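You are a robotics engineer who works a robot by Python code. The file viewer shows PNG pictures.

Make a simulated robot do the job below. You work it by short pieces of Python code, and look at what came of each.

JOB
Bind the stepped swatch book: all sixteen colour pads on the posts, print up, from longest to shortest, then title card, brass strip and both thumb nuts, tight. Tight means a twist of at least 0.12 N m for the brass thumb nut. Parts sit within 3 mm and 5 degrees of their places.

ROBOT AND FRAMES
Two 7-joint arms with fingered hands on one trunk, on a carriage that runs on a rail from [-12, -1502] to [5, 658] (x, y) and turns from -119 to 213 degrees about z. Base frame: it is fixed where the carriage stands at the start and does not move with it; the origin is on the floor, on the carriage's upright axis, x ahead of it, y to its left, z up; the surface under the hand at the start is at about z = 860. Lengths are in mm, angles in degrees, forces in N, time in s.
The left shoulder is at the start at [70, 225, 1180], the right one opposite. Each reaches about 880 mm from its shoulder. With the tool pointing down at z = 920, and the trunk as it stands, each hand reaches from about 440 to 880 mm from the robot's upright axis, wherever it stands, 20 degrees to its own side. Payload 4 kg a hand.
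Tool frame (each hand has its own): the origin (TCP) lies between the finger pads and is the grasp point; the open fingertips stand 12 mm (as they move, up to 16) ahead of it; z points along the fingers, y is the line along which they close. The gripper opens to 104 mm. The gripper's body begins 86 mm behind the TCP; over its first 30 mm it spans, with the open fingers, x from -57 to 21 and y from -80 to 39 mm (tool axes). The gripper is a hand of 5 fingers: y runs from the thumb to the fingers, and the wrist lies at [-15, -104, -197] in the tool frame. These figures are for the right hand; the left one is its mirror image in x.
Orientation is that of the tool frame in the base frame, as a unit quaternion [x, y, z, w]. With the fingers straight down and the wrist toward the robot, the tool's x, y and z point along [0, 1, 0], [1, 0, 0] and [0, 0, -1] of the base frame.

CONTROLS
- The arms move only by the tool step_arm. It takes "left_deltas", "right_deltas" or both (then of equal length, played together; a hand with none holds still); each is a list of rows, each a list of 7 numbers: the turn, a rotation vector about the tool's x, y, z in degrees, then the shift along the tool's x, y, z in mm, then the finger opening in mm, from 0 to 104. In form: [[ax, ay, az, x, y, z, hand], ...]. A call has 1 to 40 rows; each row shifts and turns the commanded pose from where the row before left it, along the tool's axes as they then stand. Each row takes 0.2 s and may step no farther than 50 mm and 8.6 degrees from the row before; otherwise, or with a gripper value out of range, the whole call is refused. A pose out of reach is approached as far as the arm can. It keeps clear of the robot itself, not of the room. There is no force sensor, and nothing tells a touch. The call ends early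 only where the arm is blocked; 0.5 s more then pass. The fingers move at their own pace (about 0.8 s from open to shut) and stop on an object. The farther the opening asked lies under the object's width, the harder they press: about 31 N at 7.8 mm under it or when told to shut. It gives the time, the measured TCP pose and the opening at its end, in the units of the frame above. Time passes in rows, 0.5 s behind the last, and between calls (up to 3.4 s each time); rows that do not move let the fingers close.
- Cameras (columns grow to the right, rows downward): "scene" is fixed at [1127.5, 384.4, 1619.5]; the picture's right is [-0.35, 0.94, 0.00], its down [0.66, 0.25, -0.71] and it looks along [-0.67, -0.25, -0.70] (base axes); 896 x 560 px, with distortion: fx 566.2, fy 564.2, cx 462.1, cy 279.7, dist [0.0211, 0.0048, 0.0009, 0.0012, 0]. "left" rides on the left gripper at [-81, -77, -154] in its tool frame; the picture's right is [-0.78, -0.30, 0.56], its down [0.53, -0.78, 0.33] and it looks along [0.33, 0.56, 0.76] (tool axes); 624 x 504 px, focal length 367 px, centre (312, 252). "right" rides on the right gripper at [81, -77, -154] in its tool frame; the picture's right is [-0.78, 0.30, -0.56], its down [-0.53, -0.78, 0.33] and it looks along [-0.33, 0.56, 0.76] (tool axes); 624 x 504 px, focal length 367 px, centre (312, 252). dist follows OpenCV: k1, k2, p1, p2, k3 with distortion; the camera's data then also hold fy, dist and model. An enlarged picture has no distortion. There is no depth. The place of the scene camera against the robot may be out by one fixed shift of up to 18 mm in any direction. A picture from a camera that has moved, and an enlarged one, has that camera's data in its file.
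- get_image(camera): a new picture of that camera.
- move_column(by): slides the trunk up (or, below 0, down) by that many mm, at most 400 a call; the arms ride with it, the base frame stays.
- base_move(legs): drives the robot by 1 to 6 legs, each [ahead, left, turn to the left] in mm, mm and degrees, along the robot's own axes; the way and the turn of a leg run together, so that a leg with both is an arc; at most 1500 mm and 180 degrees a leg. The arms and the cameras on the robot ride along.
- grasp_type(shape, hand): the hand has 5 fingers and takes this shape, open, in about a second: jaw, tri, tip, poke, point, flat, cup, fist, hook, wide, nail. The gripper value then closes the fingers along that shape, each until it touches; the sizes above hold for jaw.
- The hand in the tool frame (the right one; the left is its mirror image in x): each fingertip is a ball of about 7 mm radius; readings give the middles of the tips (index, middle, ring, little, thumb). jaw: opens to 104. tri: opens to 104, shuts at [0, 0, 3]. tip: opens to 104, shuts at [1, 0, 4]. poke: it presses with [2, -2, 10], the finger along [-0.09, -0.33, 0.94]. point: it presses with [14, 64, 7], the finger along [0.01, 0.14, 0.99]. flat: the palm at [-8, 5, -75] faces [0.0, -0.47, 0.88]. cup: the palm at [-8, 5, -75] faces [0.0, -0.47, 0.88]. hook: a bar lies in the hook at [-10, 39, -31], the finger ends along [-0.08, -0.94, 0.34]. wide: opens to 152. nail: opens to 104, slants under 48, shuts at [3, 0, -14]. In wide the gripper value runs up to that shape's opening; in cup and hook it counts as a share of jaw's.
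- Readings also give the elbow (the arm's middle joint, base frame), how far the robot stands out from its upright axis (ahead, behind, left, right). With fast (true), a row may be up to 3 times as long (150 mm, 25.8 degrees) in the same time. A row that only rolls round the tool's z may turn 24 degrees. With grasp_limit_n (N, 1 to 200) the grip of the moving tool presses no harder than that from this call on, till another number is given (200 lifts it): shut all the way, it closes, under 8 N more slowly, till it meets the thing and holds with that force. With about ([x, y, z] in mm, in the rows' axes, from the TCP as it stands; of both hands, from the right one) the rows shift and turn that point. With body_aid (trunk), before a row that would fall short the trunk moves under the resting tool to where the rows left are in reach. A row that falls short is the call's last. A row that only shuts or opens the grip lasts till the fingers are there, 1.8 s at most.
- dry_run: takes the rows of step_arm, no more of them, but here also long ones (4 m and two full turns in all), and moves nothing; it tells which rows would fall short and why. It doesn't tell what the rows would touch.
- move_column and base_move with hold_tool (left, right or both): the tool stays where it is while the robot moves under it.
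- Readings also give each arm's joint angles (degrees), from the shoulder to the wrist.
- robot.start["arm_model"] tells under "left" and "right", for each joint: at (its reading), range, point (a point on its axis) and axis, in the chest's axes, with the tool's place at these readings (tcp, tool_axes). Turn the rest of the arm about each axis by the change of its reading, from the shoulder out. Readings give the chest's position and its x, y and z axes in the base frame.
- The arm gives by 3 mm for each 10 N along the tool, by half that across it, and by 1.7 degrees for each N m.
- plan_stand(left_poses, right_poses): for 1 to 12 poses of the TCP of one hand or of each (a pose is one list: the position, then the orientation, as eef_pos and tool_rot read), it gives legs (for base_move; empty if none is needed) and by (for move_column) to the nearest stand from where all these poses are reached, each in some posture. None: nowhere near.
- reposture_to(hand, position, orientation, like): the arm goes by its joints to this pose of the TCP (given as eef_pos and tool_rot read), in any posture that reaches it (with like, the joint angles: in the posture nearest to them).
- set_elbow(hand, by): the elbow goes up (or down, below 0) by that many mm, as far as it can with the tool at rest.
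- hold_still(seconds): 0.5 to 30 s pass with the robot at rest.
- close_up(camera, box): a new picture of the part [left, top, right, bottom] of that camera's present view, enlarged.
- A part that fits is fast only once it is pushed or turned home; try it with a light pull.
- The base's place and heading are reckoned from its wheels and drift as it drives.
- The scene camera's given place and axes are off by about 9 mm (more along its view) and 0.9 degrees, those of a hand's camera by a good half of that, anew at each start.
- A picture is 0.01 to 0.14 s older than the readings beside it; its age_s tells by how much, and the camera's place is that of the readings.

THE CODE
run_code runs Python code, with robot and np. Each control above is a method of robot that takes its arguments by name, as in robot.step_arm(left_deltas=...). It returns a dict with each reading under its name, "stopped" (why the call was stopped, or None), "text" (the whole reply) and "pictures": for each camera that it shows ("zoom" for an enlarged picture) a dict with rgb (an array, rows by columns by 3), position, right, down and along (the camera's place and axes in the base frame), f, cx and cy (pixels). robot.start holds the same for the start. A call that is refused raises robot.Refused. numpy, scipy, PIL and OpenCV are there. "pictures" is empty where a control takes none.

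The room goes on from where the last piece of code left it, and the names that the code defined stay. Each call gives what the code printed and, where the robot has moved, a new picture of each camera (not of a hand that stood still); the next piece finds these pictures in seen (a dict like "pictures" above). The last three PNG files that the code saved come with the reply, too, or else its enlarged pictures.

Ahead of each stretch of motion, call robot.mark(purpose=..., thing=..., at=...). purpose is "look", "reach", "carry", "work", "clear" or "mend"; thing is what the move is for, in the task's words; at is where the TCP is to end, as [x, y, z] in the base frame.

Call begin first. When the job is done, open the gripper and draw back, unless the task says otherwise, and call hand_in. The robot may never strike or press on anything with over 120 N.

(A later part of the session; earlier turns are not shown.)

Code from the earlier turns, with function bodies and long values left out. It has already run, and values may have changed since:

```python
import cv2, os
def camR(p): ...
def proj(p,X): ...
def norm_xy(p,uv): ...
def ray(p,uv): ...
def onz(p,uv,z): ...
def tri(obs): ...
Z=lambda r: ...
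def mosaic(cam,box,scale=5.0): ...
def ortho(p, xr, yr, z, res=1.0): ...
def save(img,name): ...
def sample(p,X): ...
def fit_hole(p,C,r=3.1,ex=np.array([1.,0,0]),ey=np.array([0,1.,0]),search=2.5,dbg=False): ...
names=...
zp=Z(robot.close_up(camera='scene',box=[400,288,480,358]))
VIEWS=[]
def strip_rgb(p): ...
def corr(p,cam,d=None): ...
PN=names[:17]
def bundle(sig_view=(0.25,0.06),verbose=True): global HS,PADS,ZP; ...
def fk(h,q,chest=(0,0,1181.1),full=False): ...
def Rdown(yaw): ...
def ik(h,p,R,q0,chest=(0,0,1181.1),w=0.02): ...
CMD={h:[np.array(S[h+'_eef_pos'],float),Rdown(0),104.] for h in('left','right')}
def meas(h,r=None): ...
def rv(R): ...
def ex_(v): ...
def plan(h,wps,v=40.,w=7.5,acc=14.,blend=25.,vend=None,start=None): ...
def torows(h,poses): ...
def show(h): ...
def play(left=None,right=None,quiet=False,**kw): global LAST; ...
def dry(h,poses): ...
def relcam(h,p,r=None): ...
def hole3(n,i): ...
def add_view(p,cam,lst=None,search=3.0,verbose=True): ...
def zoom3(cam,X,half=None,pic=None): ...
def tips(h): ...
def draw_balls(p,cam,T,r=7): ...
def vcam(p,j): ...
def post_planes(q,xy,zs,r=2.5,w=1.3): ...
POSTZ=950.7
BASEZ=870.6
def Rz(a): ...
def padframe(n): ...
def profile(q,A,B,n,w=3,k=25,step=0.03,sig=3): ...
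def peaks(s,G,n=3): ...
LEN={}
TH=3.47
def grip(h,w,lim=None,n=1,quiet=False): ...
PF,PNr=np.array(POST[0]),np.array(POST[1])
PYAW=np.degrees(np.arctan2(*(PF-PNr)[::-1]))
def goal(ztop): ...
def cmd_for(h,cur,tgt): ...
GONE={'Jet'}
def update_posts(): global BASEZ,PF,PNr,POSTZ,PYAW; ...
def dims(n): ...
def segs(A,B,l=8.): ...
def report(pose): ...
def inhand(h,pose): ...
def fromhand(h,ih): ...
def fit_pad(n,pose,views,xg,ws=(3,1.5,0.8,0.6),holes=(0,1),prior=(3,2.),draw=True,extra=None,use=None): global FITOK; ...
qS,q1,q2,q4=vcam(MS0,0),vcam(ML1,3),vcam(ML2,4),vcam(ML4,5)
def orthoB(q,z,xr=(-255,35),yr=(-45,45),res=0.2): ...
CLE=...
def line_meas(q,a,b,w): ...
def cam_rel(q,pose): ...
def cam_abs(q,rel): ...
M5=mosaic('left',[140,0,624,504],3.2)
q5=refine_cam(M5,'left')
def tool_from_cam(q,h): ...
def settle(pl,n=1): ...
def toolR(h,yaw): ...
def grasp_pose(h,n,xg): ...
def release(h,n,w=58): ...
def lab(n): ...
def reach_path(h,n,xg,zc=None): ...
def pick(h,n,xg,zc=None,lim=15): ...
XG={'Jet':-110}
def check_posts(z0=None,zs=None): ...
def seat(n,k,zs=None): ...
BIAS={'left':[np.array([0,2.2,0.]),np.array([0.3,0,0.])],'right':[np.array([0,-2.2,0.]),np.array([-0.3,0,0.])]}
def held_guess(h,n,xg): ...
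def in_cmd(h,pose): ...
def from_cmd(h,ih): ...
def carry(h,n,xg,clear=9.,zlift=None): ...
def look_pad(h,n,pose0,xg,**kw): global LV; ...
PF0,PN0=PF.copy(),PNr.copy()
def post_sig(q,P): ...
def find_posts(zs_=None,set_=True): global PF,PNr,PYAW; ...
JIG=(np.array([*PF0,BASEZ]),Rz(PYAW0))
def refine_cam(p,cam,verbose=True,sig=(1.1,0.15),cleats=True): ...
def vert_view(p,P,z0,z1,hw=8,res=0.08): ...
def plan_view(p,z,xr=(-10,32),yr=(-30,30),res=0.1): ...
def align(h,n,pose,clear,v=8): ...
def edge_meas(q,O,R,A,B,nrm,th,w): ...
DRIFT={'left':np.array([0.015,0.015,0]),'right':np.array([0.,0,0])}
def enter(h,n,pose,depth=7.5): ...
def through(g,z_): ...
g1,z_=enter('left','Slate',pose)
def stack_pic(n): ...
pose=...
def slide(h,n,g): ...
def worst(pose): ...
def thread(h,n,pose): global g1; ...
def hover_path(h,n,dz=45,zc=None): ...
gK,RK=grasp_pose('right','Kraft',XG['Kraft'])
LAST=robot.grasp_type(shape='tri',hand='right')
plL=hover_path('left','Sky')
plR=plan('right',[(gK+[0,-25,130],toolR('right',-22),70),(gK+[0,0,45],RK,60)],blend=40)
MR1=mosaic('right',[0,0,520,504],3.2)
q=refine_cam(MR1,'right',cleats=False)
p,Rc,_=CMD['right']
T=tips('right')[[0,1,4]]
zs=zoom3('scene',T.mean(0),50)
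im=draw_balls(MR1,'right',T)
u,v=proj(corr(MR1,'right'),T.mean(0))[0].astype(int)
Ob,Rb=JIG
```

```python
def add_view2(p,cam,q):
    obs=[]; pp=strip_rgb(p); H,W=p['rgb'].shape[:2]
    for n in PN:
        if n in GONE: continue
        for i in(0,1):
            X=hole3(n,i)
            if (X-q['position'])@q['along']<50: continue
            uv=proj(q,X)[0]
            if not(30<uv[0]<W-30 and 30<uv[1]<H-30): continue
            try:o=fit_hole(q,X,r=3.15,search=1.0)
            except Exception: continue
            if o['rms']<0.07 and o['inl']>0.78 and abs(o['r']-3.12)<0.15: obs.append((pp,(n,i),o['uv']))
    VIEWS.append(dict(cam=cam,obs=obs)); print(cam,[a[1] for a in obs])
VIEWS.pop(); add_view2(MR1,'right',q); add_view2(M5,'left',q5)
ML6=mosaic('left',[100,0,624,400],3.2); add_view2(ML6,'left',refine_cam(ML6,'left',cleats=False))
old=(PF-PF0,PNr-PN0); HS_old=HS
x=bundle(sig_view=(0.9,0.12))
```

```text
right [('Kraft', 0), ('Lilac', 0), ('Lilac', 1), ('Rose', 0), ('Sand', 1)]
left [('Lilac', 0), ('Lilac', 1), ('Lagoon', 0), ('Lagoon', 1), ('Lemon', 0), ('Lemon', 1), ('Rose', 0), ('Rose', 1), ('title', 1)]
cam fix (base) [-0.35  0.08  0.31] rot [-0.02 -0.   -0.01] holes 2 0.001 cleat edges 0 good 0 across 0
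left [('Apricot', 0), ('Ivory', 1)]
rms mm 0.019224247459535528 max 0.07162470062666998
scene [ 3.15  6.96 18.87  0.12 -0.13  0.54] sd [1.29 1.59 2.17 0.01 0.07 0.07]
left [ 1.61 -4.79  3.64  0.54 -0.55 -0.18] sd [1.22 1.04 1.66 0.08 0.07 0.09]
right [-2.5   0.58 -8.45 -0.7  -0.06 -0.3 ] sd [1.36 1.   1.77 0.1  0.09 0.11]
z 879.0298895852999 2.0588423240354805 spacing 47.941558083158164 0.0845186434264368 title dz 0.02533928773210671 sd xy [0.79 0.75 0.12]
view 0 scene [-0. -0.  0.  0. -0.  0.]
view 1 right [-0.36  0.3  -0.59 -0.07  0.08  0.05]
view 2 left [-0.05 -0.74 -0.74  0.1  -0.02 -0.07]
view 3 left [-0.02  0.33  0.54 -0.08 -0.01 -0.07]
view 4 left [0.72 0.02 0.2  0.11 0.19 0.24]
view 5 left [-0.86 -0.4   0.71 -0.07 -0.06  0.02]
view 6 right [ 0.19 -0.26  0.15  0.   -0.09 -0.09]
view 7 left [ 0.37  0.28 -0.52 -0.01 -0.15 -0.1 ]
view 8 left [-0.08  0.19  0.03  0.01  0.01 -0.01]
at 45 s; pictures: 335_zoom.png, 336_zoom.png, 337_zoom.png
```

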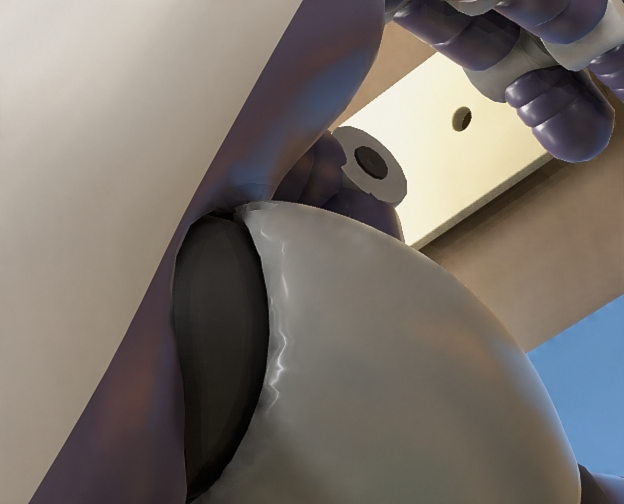

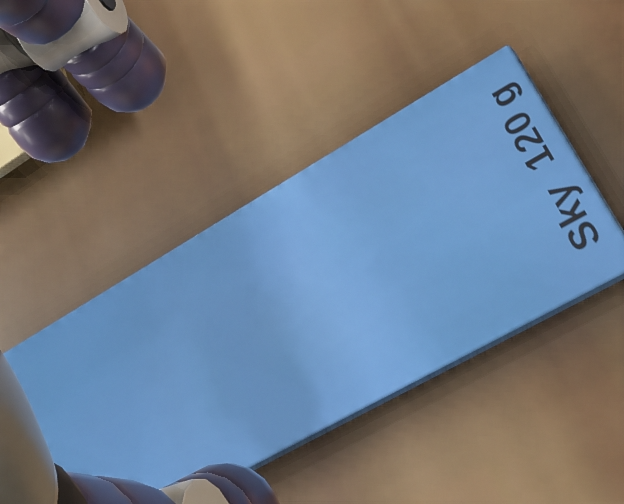

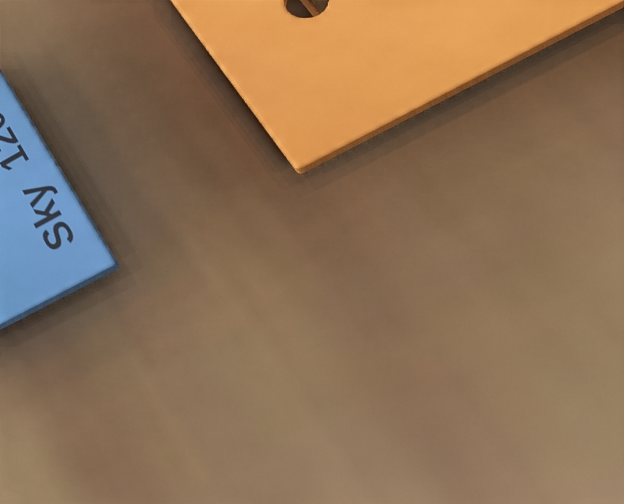

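```python
sc=HS/48.0; HW=22.42*sc; HEAD=16*sc; TH=3.49*sc
for k,n in enumerate(PN): LEN[n]=HEAD-sc*(240-10*k)
s2=HS/HS_old
CLE={h:[(tuple(np.array(A)*s2),tuple(np.array(B)*s2),d,l) for A,B,d,l in v] for h,v in CLE.items()}
update_posts(); PF0,PN0=PF.copy(),PNr.copy(); PYAW0=PYAW; BASEZ=POSTZ-80.3*sc; JIG=(np.array([*PF0,BASEZ]),Rz(PYAW0))
REFP=[post_sig(corr(zp,'scene'),P) for P in(PF0,PN0)]
PF=PF+old[0]; PNr=PNr+old[1]; find_posts(); print(BASEZ, PADS['Kraft'],PADS['Sky'])
refine_cam(M5,'left'); qr=refine_cam(MR1,'right'); ql=refine_cam(ML6,'left',cleats=False)
ML7=mosaic('left',[230,190,390,470],4); ql7=corr(ML7,'left'); ql7.update({k:ql[k] for k in('position','right','down','along')})
def ball_view(q,X,R=14,n=280):
    d=X-q['position']; d/=np.linalg.norm(d); a=np.cross(d,[0,0,1]); a/=np.linalg.norm(a); b=np.cross(d,a)
    g=np.linspace(-R,R,n); A,B=np.meshgrid(g,g)
    im=np.nan_to_num(sample(q,X+A[...,None]*a+B[...,None]*b)).astype(np.uint8).copy()
    cv2.circle(im,(n//2,n//2),int(7/R*n/2),(0,255,0),1,cv2.LINE_AA); cv2.circle(im,(n//2,n//2),2,(0,255,0),-1)
    return im
rows=[]
for h,qh in(('left',ql7),('right',qr)):
    T=tips(h)[[0,1,4]]; zs=corr(zoom3('scene',T.mean(0),50),'scene')
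    rows.append(np.hstack([ball_view(q_,X) for q_ in(zs,qh) for X in T])); print(h,T)
save(np.vstack(rows),'a.png')
```

```text
posts [598.93 142.06] [550.99 142.4 ] -0.4 951.02
post shift [-0.66 -0.85] match 0.97; post shift [-0.65 -0.61] match 0.95; gap 47.93 yaw -0.69
870.8139218316708 [698.2   41.57  -0.38] [700.85 411.04  -0.43]
cam fix (base) [-0.35  0.56  0.06] rot [-0.01 -0.14 -0.1 ] holes 9 0.022 cleat edges 12 good 12 across 6
cam fix (base) [0.25 0.32 0.22] rot [-0.02 -0.05 -0.12] holes 5 0.021 cleat edges 8 good 8 across 2
cam fix (base) [0.57 0.05 0.32] rot [-0.01 -0.1  -0.02] holes 3 0.013 cleat edges 0 good 0 across 0
left [[580.47 373.91 921.71]
 [597.67 373.51 921.64]
 [590.76 448.59 923.38]]
right [[578.18  79.85 918.79]
 [594.48  80.42 918.82]
 [586.09   5.29 920.55]]
at 45 s; pictures: a.png
```

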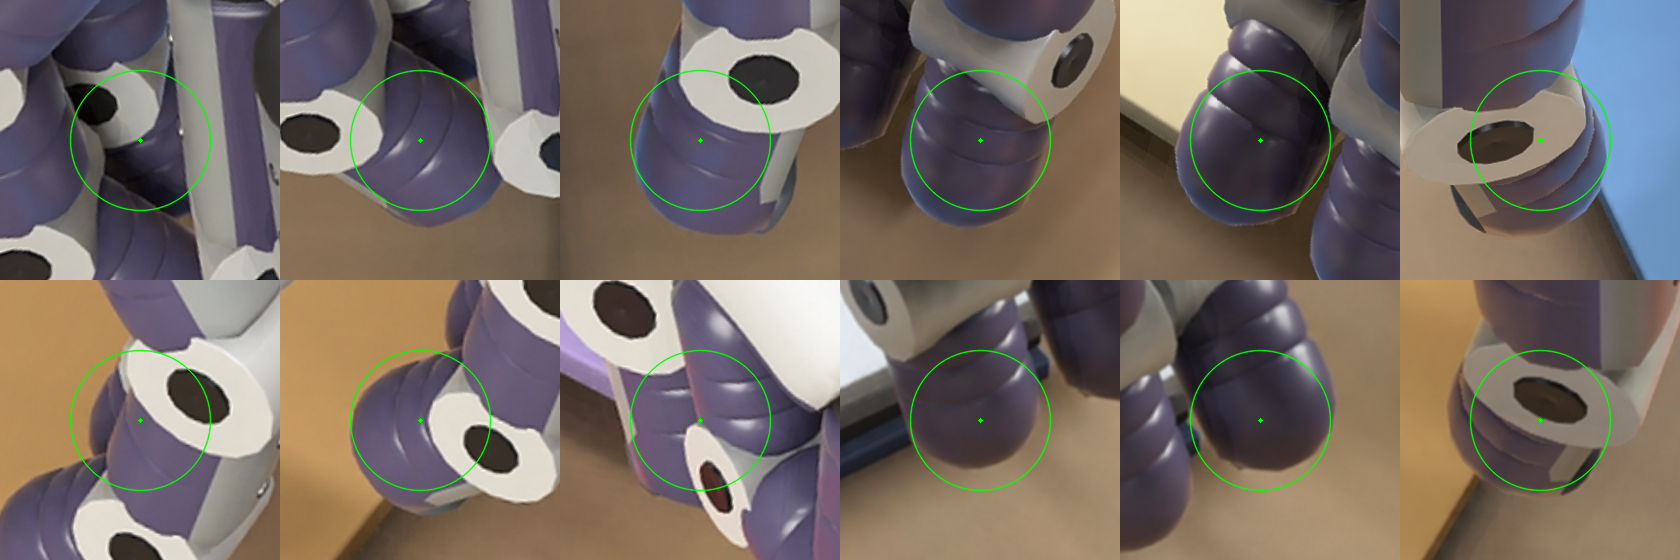

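```python
GOFF={'left':np.array([0.3,0.8,1.1]),'right':np.array([-1.,-0.3,1.3])}
def slide(h,n,g,part=1.0,wait=False):
    k=names.index(n); p,R,w=CMD[h]; zt=BASEZ+TH*k+14.0; dz=(p[2]-zt)*part
    p1=p-[0,0,dz]+DRIFT[h]*dz
    robot.mark(purpose='carry',thing=lab(n),at=list(map(float,p1)))
    pl=plan(h,[(p1,R,w)],v=14,acc=6)
    return play(**{h:settle(pl) if wait else pl})
def descend_grip(h,n,lim=18):
    g,R=grasp_pose(h,n,XG[n]); robot.mark(purpose='reach',thing=lab(n),at=list(map(float,g)))
    r=play(**{h:plan(h,[(g,R,60)],v=20,acc=9)})
    if r['stopped'] or np.abs(meas(h)[0]-g).max()>3.6: print('off target'); return False
    grip(h,34,lim); print(LAST[h+'_fingertips']); GONE.add(n); return True
descend_grip('right','Kraft')
T=tips('right')[[0,1,4]]
zs=zoom3('scene',T.mean(0),50); zl=zoom3('right',T.mean(0),140)
```

```text
right pos [586.9  39.4 881.6] err [ 0.7  -2.59 -0.39] rot err [-0.23  0.12 -0.2 ] w 60.1 q [ 61.  12. -58.  70.  80. -74. -44.] chest z 1180.0
right pos [586.6  39.8 881.3] err [ 0.4  -2.19 -0.69] rot err [-0.11  0.23 -0.2 ] w 40.7 q [ 61.  12. -58.  70.  80. -74. -44.] chest z 1179.9
[[9.1, 27.8, 4.0], [-8.3, 27.4, 2.6], [-25.4, -7.0, -60.4], [-36.0, -6.9, -66.1], [1.4, -27.0, 3.3]]
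at 47 s; pictures: scene, right, 353_zoom.png, 355_zoom.png
```

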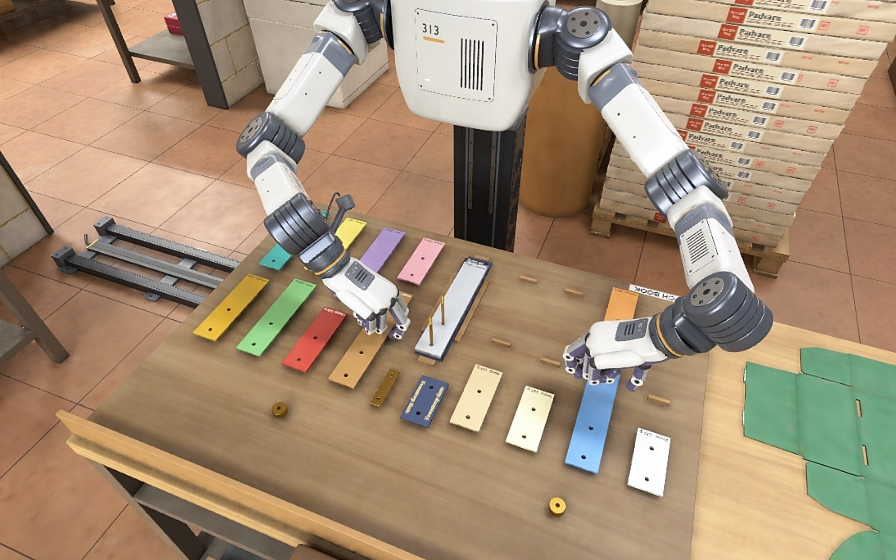

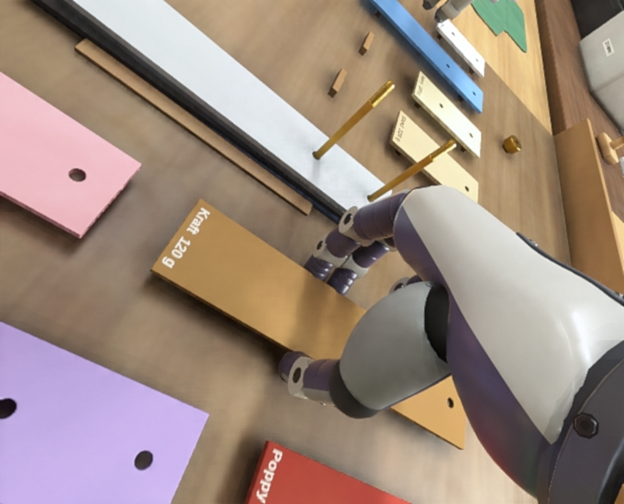

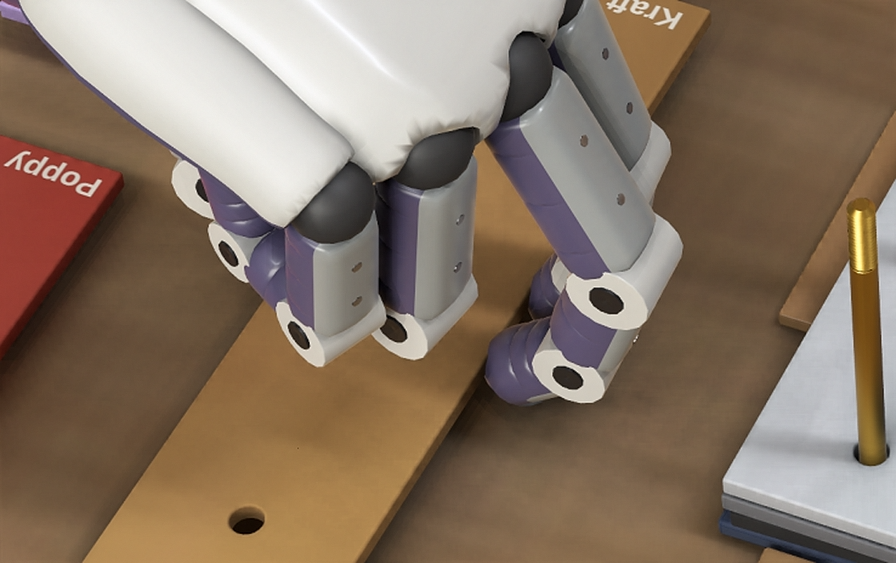

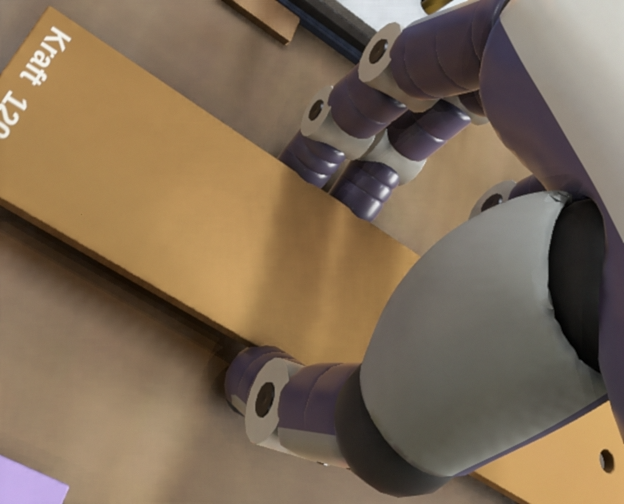

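```python
def hand_pts(h,w):
    s=1 if h=='left' else -1; a=w/2+7
    P=[(-9,a,5,8),(9,a,5,8),(0,-a,5,9),(-9,a+11,-13,10),(9,a+11,-13,10),(-9,a+14,-38,10),(9,a+14,-38,10),(0,-a-14,-16,11),(25,18,-36,10),(42,15,-38,10),(25,-5,-42,9),(42,-5,-45,9),(42,15,-65,10),(45,-30,-90,14),(45,10,-90,14)]
    return np.array([(s*x,y,z,r) for x,y,z,r in P],float)
def clearance(h,poses,n=None,ih=None):
    best=(1e9,None); prev=CMD[h]
    for j,(p,R,w) in enumerate(poses):
        for t in(0.33,0.66,1):
            pp=prev[0]+(p-prev[0])*t; H=hand_pts(h,max(w,41)); X=pp+H[:,:3]@R.T; r=H[:,3]
            if n:
                D=dims(n); g=np.array([(a,b,-D['th']) for a in np.linspace(D['tail'],D['head'],40) for b in np.linspace(-D['hw'],D['hw'],9)])
                X=np.vstack([X,pp+(ih[0]+g@ih[1].T)@R.T]); r=np.r_[r,np.zeros(len(g))]
            for P in(PF,PNr):
                d=np.hypot(np.maximum(np.linalg.norm(X[:,:2]-P,axis=1)-2.5,0),np.maximum(X[:,2]-POSTZ,0))-r
                if d.min()<best[0]: best=(round(float(d.min()),1),j,int(d.argmin()))
        prev=(p,R,w)
    return best
def carry(h,n,xg,clear=9.):
    cur=held_guess(h,n,xg); ih=in_cmd(h,cur); p1,R1=cmd_for(h,cur,goal(POSTZ+dims(n)['th']+clear)); p0,R0,w=CMD[h]
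    top=p1+[0,0,20]; d=np.r_[(p0-p1)[:2],0]; L=np.linalg.norm(d); dy=abs(d[1])
    wps=[(p0+[0,0,max(45,(top[2]-p0[2])*min(1,95/dy))],R0,w)]
    if dy>115: wps.append((top+d/dy*75,R1,w))
    wps+=[(top,R1,w),(p1,R1,w,12)]
    pl=plan(h,wps,v=40,acc=12,blend=16); c=clearance(h,pl,n,ih); print('clearance',c,'of',len(pl))
    assert c[0]>clear-2.5
    robot.mark(purpose='carry',thing=lab(n),at=[float(p1[0]),float(p1[1]),float(BASEZ+TH*names.index(n)+14)])
    play(**{h:settle(pl)}); return from_cmd(h,ih)
BIAS['right']=[np.array([0.3,-2.0,0.]),np.array([0.3,1.5,0.])]
g0=carry('right','Kraft',XG['Kraft']); pose=look_pad('right','Kraft',g0,XG['Kraft'])
```

```text
clearance (9.0, 10, 262) of 11
right pos [487.8 145.  964.2] err [ 1.89  0.73 -2.22] rot err [ 0.07 -0.1   0.  ] w 32.9 q [ 66.   5. -62.  88.  72. -77. -18.] chest z 1180.3
cam fix (base) [ 0.31 -0.99 -0.03] rot [0.02 0.13 0.01] holes 2 0.009 cleat edges 12 good 12 across 6
hole 0 poor 0.09 0.64 3.26
hole 1 poor 0.12 0.6 3.31
fit Kraft POOR {'scene': (4, 4, 0.06), 'right': (4, 4, 0.14)} holes [] moved [0.71 1.02 0.26] [ 0.07 -0.97 -1.93]
hole 0 poor 0.09 0.68 3.27
hole 1 poor 0.09 0.62 3.37
fit Kraft POOR {'scene': (4, 3, 0.11), 'right': (4, 4, 0.14)} holes [] moved [0.14 1.29 2.38] [ 0.14 -2.   -1.88]
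hole 0 poor 0.1 0.68 3.22
hole 1 poor 0.11 0.61 3.32
fit Kraft POOR {'scene': (4, 3, 0.04), 'right': (3, 3, 0.15)} holes [] moved [ 5.11 -1.07  3.46] [-0.61 -1.23 -2.12]
hole 0 poor 0.1 0.65 3.21
hole 1 poor 0.07 0.62 3.39
fit Kraft POOR {'scene': (4, 2, 0.23), 'right': (4, 4, 0.12)} holes [] moved [0.11 1.32 0.91] [ 0.12 -0.98 -1.9 ]
hole 0 poor 0.09 0.62 2.65
hole 1 poor 0.12 0.61 3.3
fit Kraft POOR {'scene': (3, 2, 0.05), 'right': (3, 3, 0.21)} holes [] moved [-0.07 -0.84  2.13] [-0.1  -0.51 -1.75]
hole 0 poor 0.08 0.68 3.34
hole 1 poor 0.1 0.67 3.38
fit Kraft POOR {'scene': (4, 2, 0.31), 'right': (4, 4, 0.1)} holes [] moved [1.88 0.45 7.49] [-0.64 -1.61 -0.78]
far hole off [1.73 0.45] near hole off [1.76 1.13] underside over tips 10.7 11.8 roll,pitch,yaw [-0.62  1.39 -0.8 ]
cam in cmd frame [  84.11  -83.13 -156.72]  grip point [ 3.12  0.27 -0.3 ]
at 50 s; pictures: scene, right, fit.png
```

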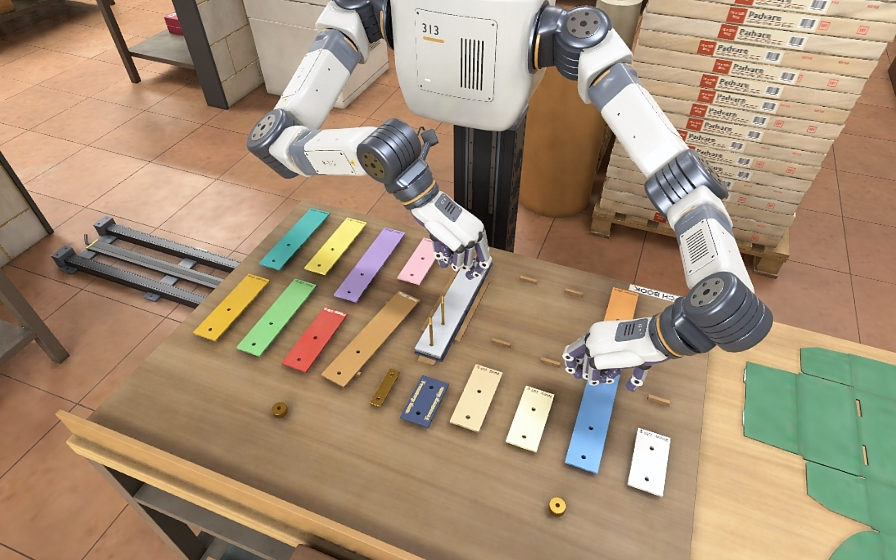

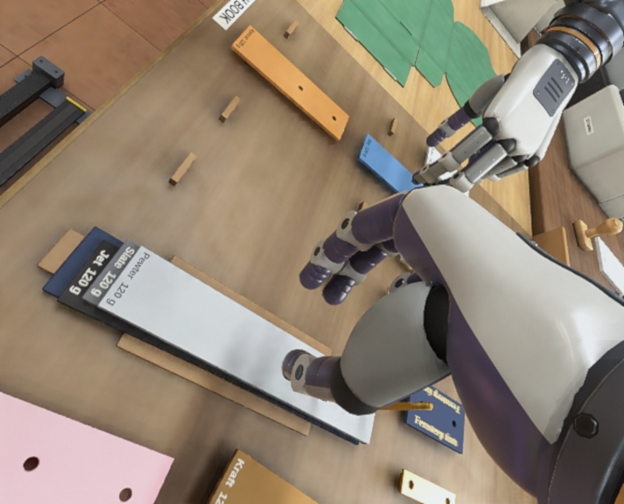

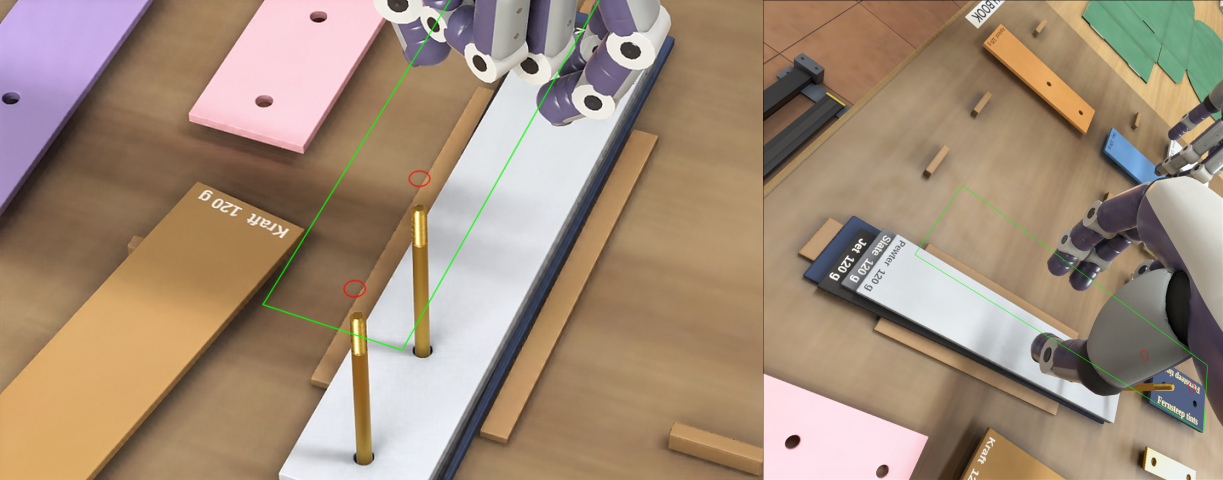

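```python
zk=zoom3('scene',[620,42,879],85); qk=corr(zk,'scene')
save(np.hstack([ortho(qk,(490,740),(-20,120),ZP,0.45),cv2.resize(zk['rgb'],(884,556))[:556]]),'a.png')
p=seen['scene']; print(onz(corr(p,'scene'),[(339,373),(359,351)],ZP))
```

```text
[[698.13  28.26 879.03]
 [648.98  36.69 879.03]]
at 50 s; pictures: a.png
```

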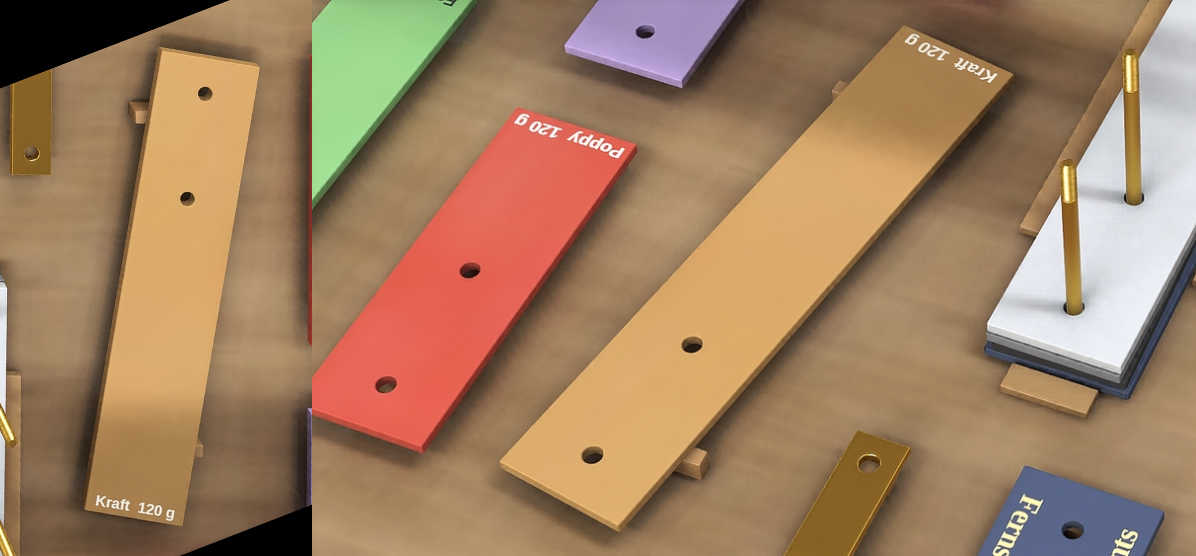

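```python
def relocate(n,a,b,q):
    A=fit_hole(q,[*a,ZP],3.18,search=2); B=fit_hole(q,[*b,ZP],3.18,search=2); d=A['C']-B['C']
    PADS[n]=np.array([*A['C'][:2],np.degrees(np.arctan2(d[1],d[0]))]); print(n,PADS[n],np.linalg.norm(d),A['rms'],B['rms'])
relocate('Kraft',(697.9,27.8),(650.7,35.8),qk)
GOFF={'left':np.array([0.3,0.8,-1.2]),'right':np.array([-1.,0.5,-1.3])}
g,R=grasp_pose('right','Kraft',XG['Kraft']); p0,R0,w0=CMD['right']
pl=plan('right',[([p0[0]+10,g[1]+10,p0[2]],R0,52),(g+[0,0,45],R,60),(g,R,60,16)],v=40,acc=12,blend=22); print(clearance('right',pl))
robot.mark(purpose='mend',thing=lab('Kraft'),at=list(map(float,g)))
play(right=settle(pl)); print(LAST['right_fingertips'])
def camcheck(h):
    mh=mosaic(h,[140,0,624,504] if h=='left' else [0,0,484,504],2.6); q=refine_cam(mh,h); p,Rc,_=CMD[h]; print('cam in cmd frame',Rc.T@(q['position']-p)); return q
qr=camcheck('right')
T=tips('right')[[0,1,4]]; zs=corr(zoom3('scene',T.mean(0),50),'scene'); print(T)
zr=corr(zoom3('right',T.mean(0),130),'right'); zr.update({k:qr[k] for k in('position','right','down','along')})
save(np.hstack([ball_view(q_,X) for q_ in(zs,zr) for X in T]),'a.png'); save(zs['rgb'],'b.png')
```

```text
Kraft [697.96  27.91  -9.59] 47.9720388972175 0.03317630098986575 0.027914282182023062
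(31.1, 5, 3)
right pos [586.1  45.1 881.2] err [-1.41 -1.81  1.81] rot err [ 0.1  -0.12  0.08] w 58.8 q [ 60.  13. -59.  74.  74. -70. -33.] chest z 1178.5
[[9.0, 36.3, 3.8], [-9.9, 36.3, 5.3], [-24.9, -7.3, -54.9], [-35.7, -8.2, -62.2], [0.2, -38.0, 2.6]]
cam fix (base) [ 0.78 -0.73 -0.07] rot [-0.06  0.06 -0.09] holes 2 0.024 cleat edges 8 good 8 across 2
cam in cmd frame [  84.63  -84.32 -160.06]
[[583.23  82.4  877.46]
 [601.88  79.27 876.  ]
 [579.63   7.66 878.52]]
at 52 s; pictures: scene, right, a.png, b.png
```

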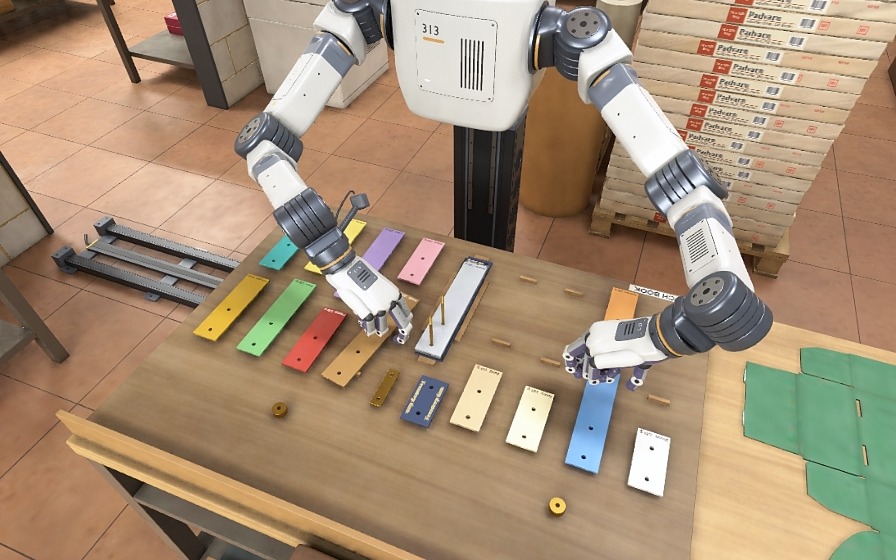

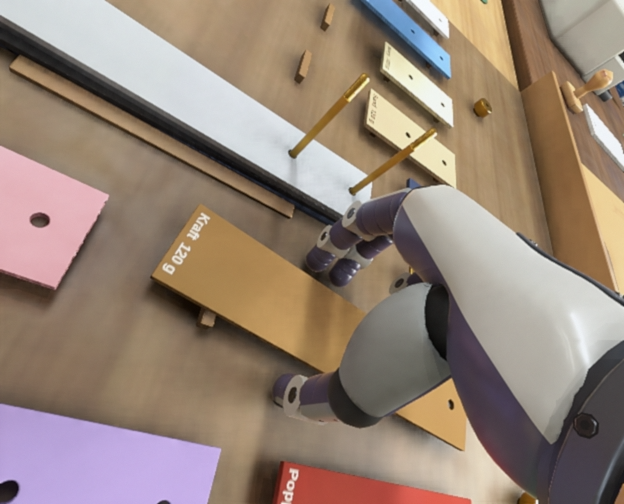

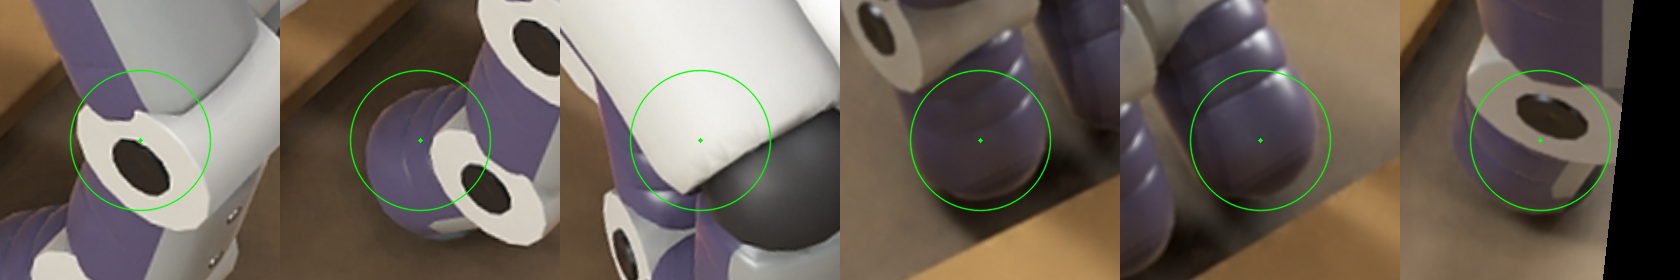

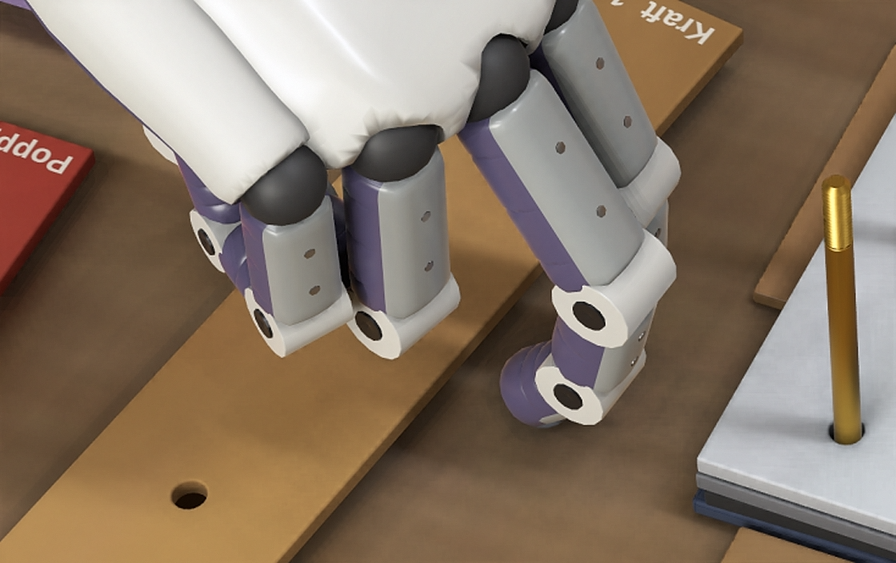

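```python
p,R,w=CMD['right']; p=p+[0,0,2.6]
robot.mark(purpose='mend',thing=lab('Kraft'),at=list(map(float,p)))
play(right=[(p,R,56)],quiet=True)
grip('right',34,12); print(LAST['right_fingertips'])
LAST=robot.hold_still(seconds=0.8); show('right'); print(LAST['right_fingertips'])
def look_any(h,n,pose0):
    mh=mosaic(h,[140,0,624,504] if h=='left' else [0,0,484,504],2.6); q=refine_cam(mh,h); O,R=pose0
    zs=zoom3('scene',O+R@np.array([-45,0,0]),75)
    global LV; LV=[(corr(zs,'scene'),'scene'),(q,h)]
    ps=fit_pad(n,pose0,LV,XG[n]); p,Rc,_=CMD[h]
    print('cam in cmd frame',Rc.T@(q['position']-p),' grip point',ps[0]+ps[1]@np.array([XG[n],0,-TH/2])-p,'turn',rv(ps[1]))
    return ps
ps=look_any('right','Kraft',padframe('Kraft'))
T=tips('right')[[0,1,4]]; zs=zoom3('scene',T.mean(0),50); zr=zoom3('right',T.mean(0),110); save(zs['rgb'],'a.png'); save(zr['rgb'],'b.png')
```

```text
right pos [588.2  45.2 881.3] err [ 0.69 -1.71 -0.69] rot err [0.01 0.11 0.08] w 42.6 q [ 60.  13. -59.  74.  75. -70. -33.] chest z 1179.4
[[9.1, 28.6, 3.9], [-7.7, 28.7, 2.3], [-25.2, -4.7, -63.9], [-36.2, -6.5, -68.8], [1.6, -26.8, 2.1]]
right pos [588.   45.5 881.4] err [ 0.49 -1.41 -0.59] rot err [0.   0.   0.08] w 41.7 q [ 60.  13. -59.  74.  74. -70. -33.] chest z 1179.4
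[[9.1, 28.6, 3.9], [-7.7, 28.7, 2.3], [-25.2, -3.9, -65.0], [-36.7, -6.1, -71.7], [0.5, -25.8, 3.1]]
cam fix (base) [ 1.45 -0.2  -0.5 ] rot [-0.06  0.04 -0.05] holes 2 0.025 cleat edges 8 good 8 across 2
fit Kraft OK {'scene': (25, 25, 0.01), 'right': (24, 24, 0.04)} holes [0.02, 0.02] moved [ 0.26 -0.91  0.11] [ 0.24 -0.11 -1.39]
cam in cmd frame [  83.83  -83.72 -157.98]  grip point [ 1.75  1.25 -4.72] turn [  0.25  -0.09 -10.99]
at 55 s; pictures: scene, right, fit.png, a.png, b.png
```

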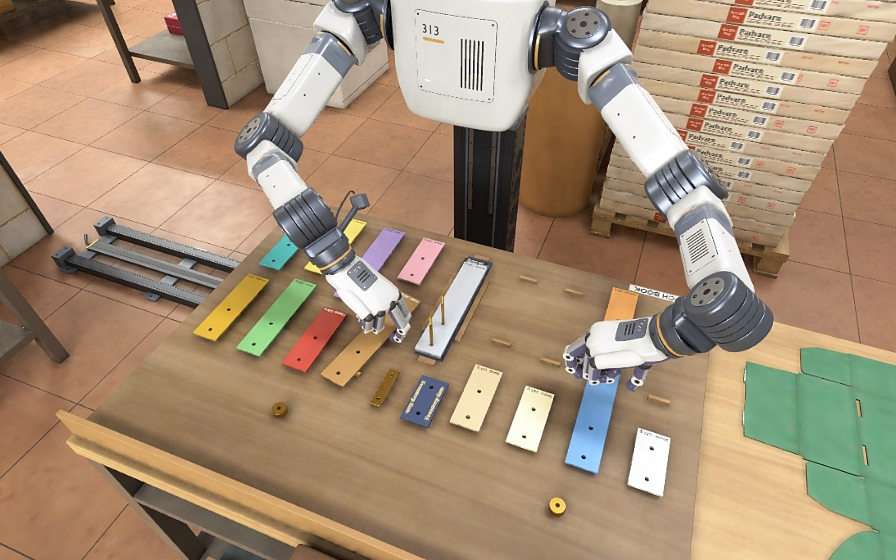

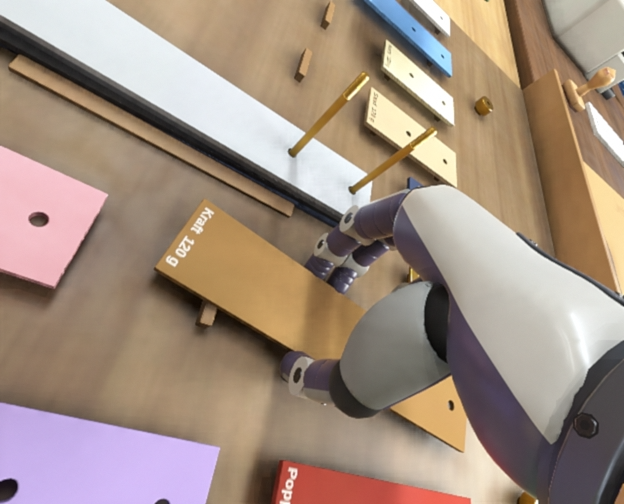

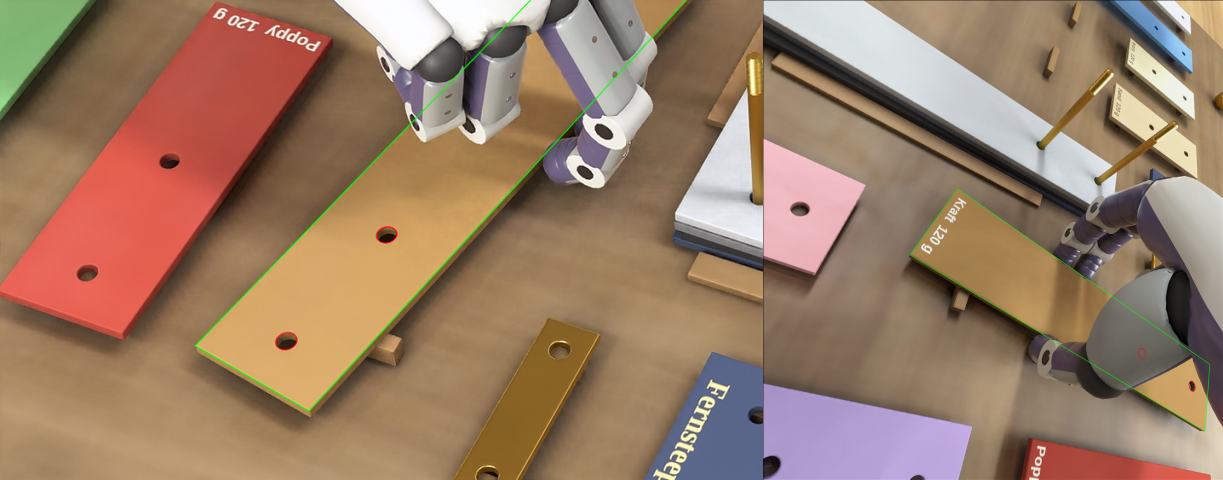

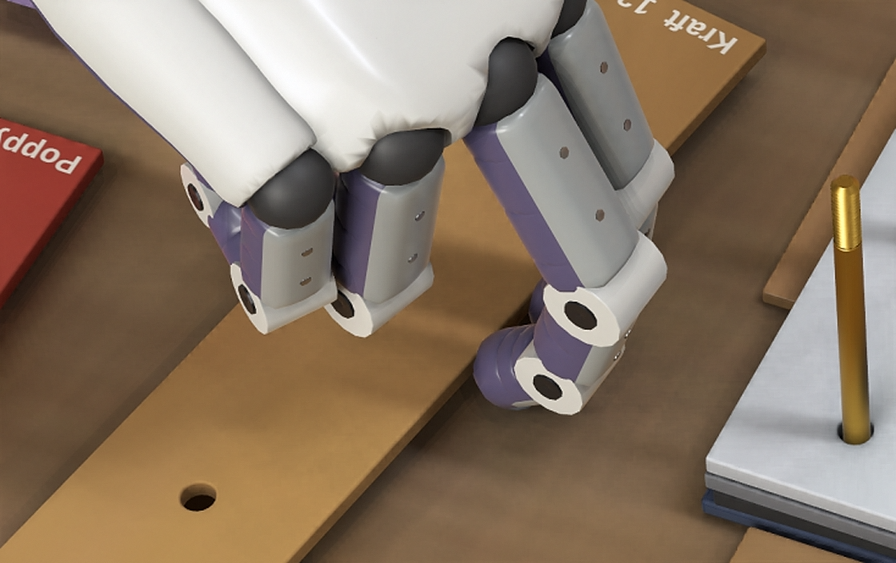

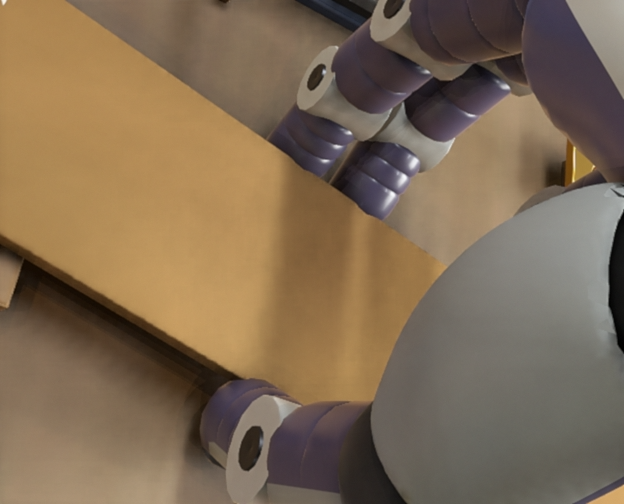

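```python
ih=in_cmd('right',ps); p,R,w=CMD['right']
robot.mark(purpose='carry',thing=lab('Kraft'),at=[487.,142.,895.])
play(right=settle([(p+[0,0,d],R,w) for d in(1.5,4.5,8)],2)); print(LAST['right_fingertips'])
ps=look_any('right','Kraft',from_cmd('right',ih))
```

```text
right pos [588.6  45.8 888. ] err [ 1.09 -1.11 -1.99] rot err [0.   0.   0.08] w 41.7 q [ 61.  13. -58.  74.  75. -71. -32.] chest z 1179.4
[[9.1, 28.6, 3.9], [-7.7, 28.7, 2.3], [-25.2, -3.9, -65.0], [-36.7, -6.1, -71.7], [0.5, -25.8, 3.1]]
cam fix (base) [ 1.17 -1.58 -0.45] rot [-0.15 -0.07 -0.09] holes 1 0.043 cleat edges 8 good 8 across 2
fit Kraft OK {'scene': (25, 25, 0.02), 'right': (24, 24, 0.02)} holes [0.03, 0.01] moved [ 0.96  0.79 -6.49] [ 0.78  3.09 -0.11]
cam in cmd frame [  83.26  -82.79 -157.23]  grip point [ 2.81  2.23 -5.05] turn [  0.73   3.06 -11.1 ]
at 56 s; pictures: scene, right, fit.png
```

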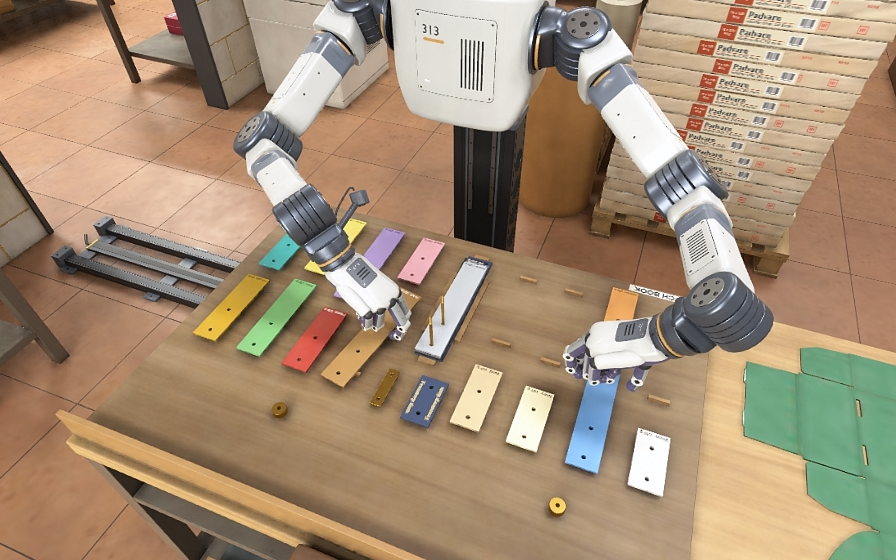

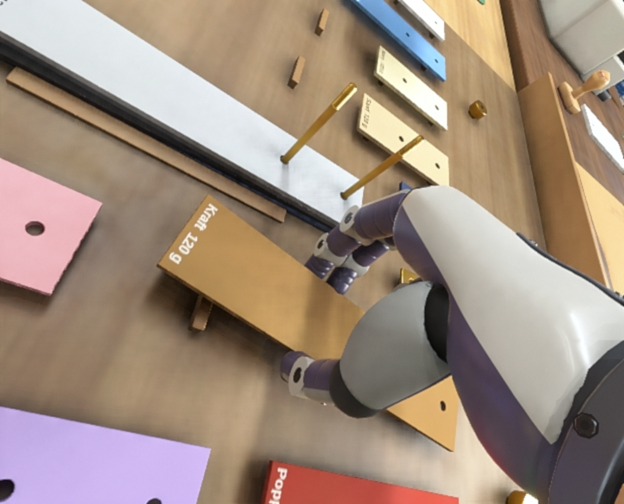

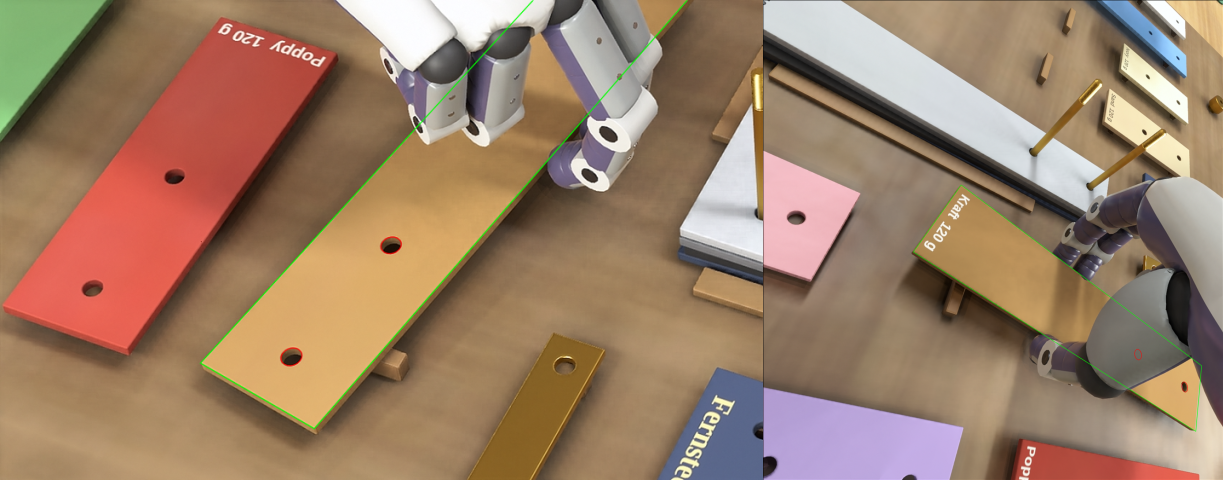

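```python
def carry(h,n,xg,clear=9.,cur=None):
    cur=cur or held_guess(h,n,xg); ih=in_cmd(h,cur); p1,R1=cmd_for(h,cur,goal(POSTZ+dims(n)['th']+clear)); p0,R0,w=CMD[h]
    top=p1+[0,0,20]; d=np.r_[(p0-p1)[:2],0]; L=np.linalg.norm(d); dy=abs(d[1])
    wps=[(p0+[0,0,max(45,(top[2]-p0[2])*min(1,95/dy))],R0,w)]
    if dy>115: wps.append((top+d/dy*75,R1,w))
    wps+=[(top,R1,w),(p1,R1,w,12)]
    pl=plan(h,wps,v=36,acc=9,blend=16); c=clearance(h,pl,n,ih); print('clearance',c,'of',len(pl))
    assert c[0]>clear-2.5
    robot.mark(purpose='carry',thing=lab(n),at=[float(p1[0]),float(p1[1]),float(BASEZ+TH*names.index(n)+14)])
    play(**{h:settle(pl)}); print(LAST[h+'_fingertips']); return from_cmd(h,ih)
g0=carry('right','Kraft',XG['Kraft'],cur=ps)
if LAST['right_width']>37: pose=look_pad('right','Kraft',g0,XG['Kraft'])
```

```text
clearance (9.0, 11, 343) of 12
right pos [484.1 140.  964.1] err [-0.55  0.11 -2.6 ] rot err [-0.2   0.35 -0.14] w 40.9 q [ 66.   6. -63.  90.  73. -76. -18.] chest z 1179.4
[[8.1, 29.4, 3.5], [-9.1, 28.3, 4.2], [-25.2, -3.9, -65.0], [-36.7, -6.1, -71.7], [1.2, -25.9, 2.9]]
cam fix (base) [ 0.16 -0.01  0.13] rot [-0.05  0.07 -0.02] holes 3 0.012 cleat edges 12 good 12 across 6
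fit Kraft OK {'scene': (23, 23, 0.06), 'right': (24, 24, 0.07)} holes [0.04, 0.02] moved [-2.12 -3.69 -3.  ] [-0.06  1.17 -1.54]
far hole off [-2.12 -3.69] near hole off [-2.08 -2.4 ] underside over tips 6.0 7.0 roll,pitch,yaw [-0.06  1.17 -1.54]
cam in cmd frame [  84.88  -82.75 -157.31]  grip point [ 0.57  1.95 -5.69]
at 58 s; pictures: scene, right, fit.png
```

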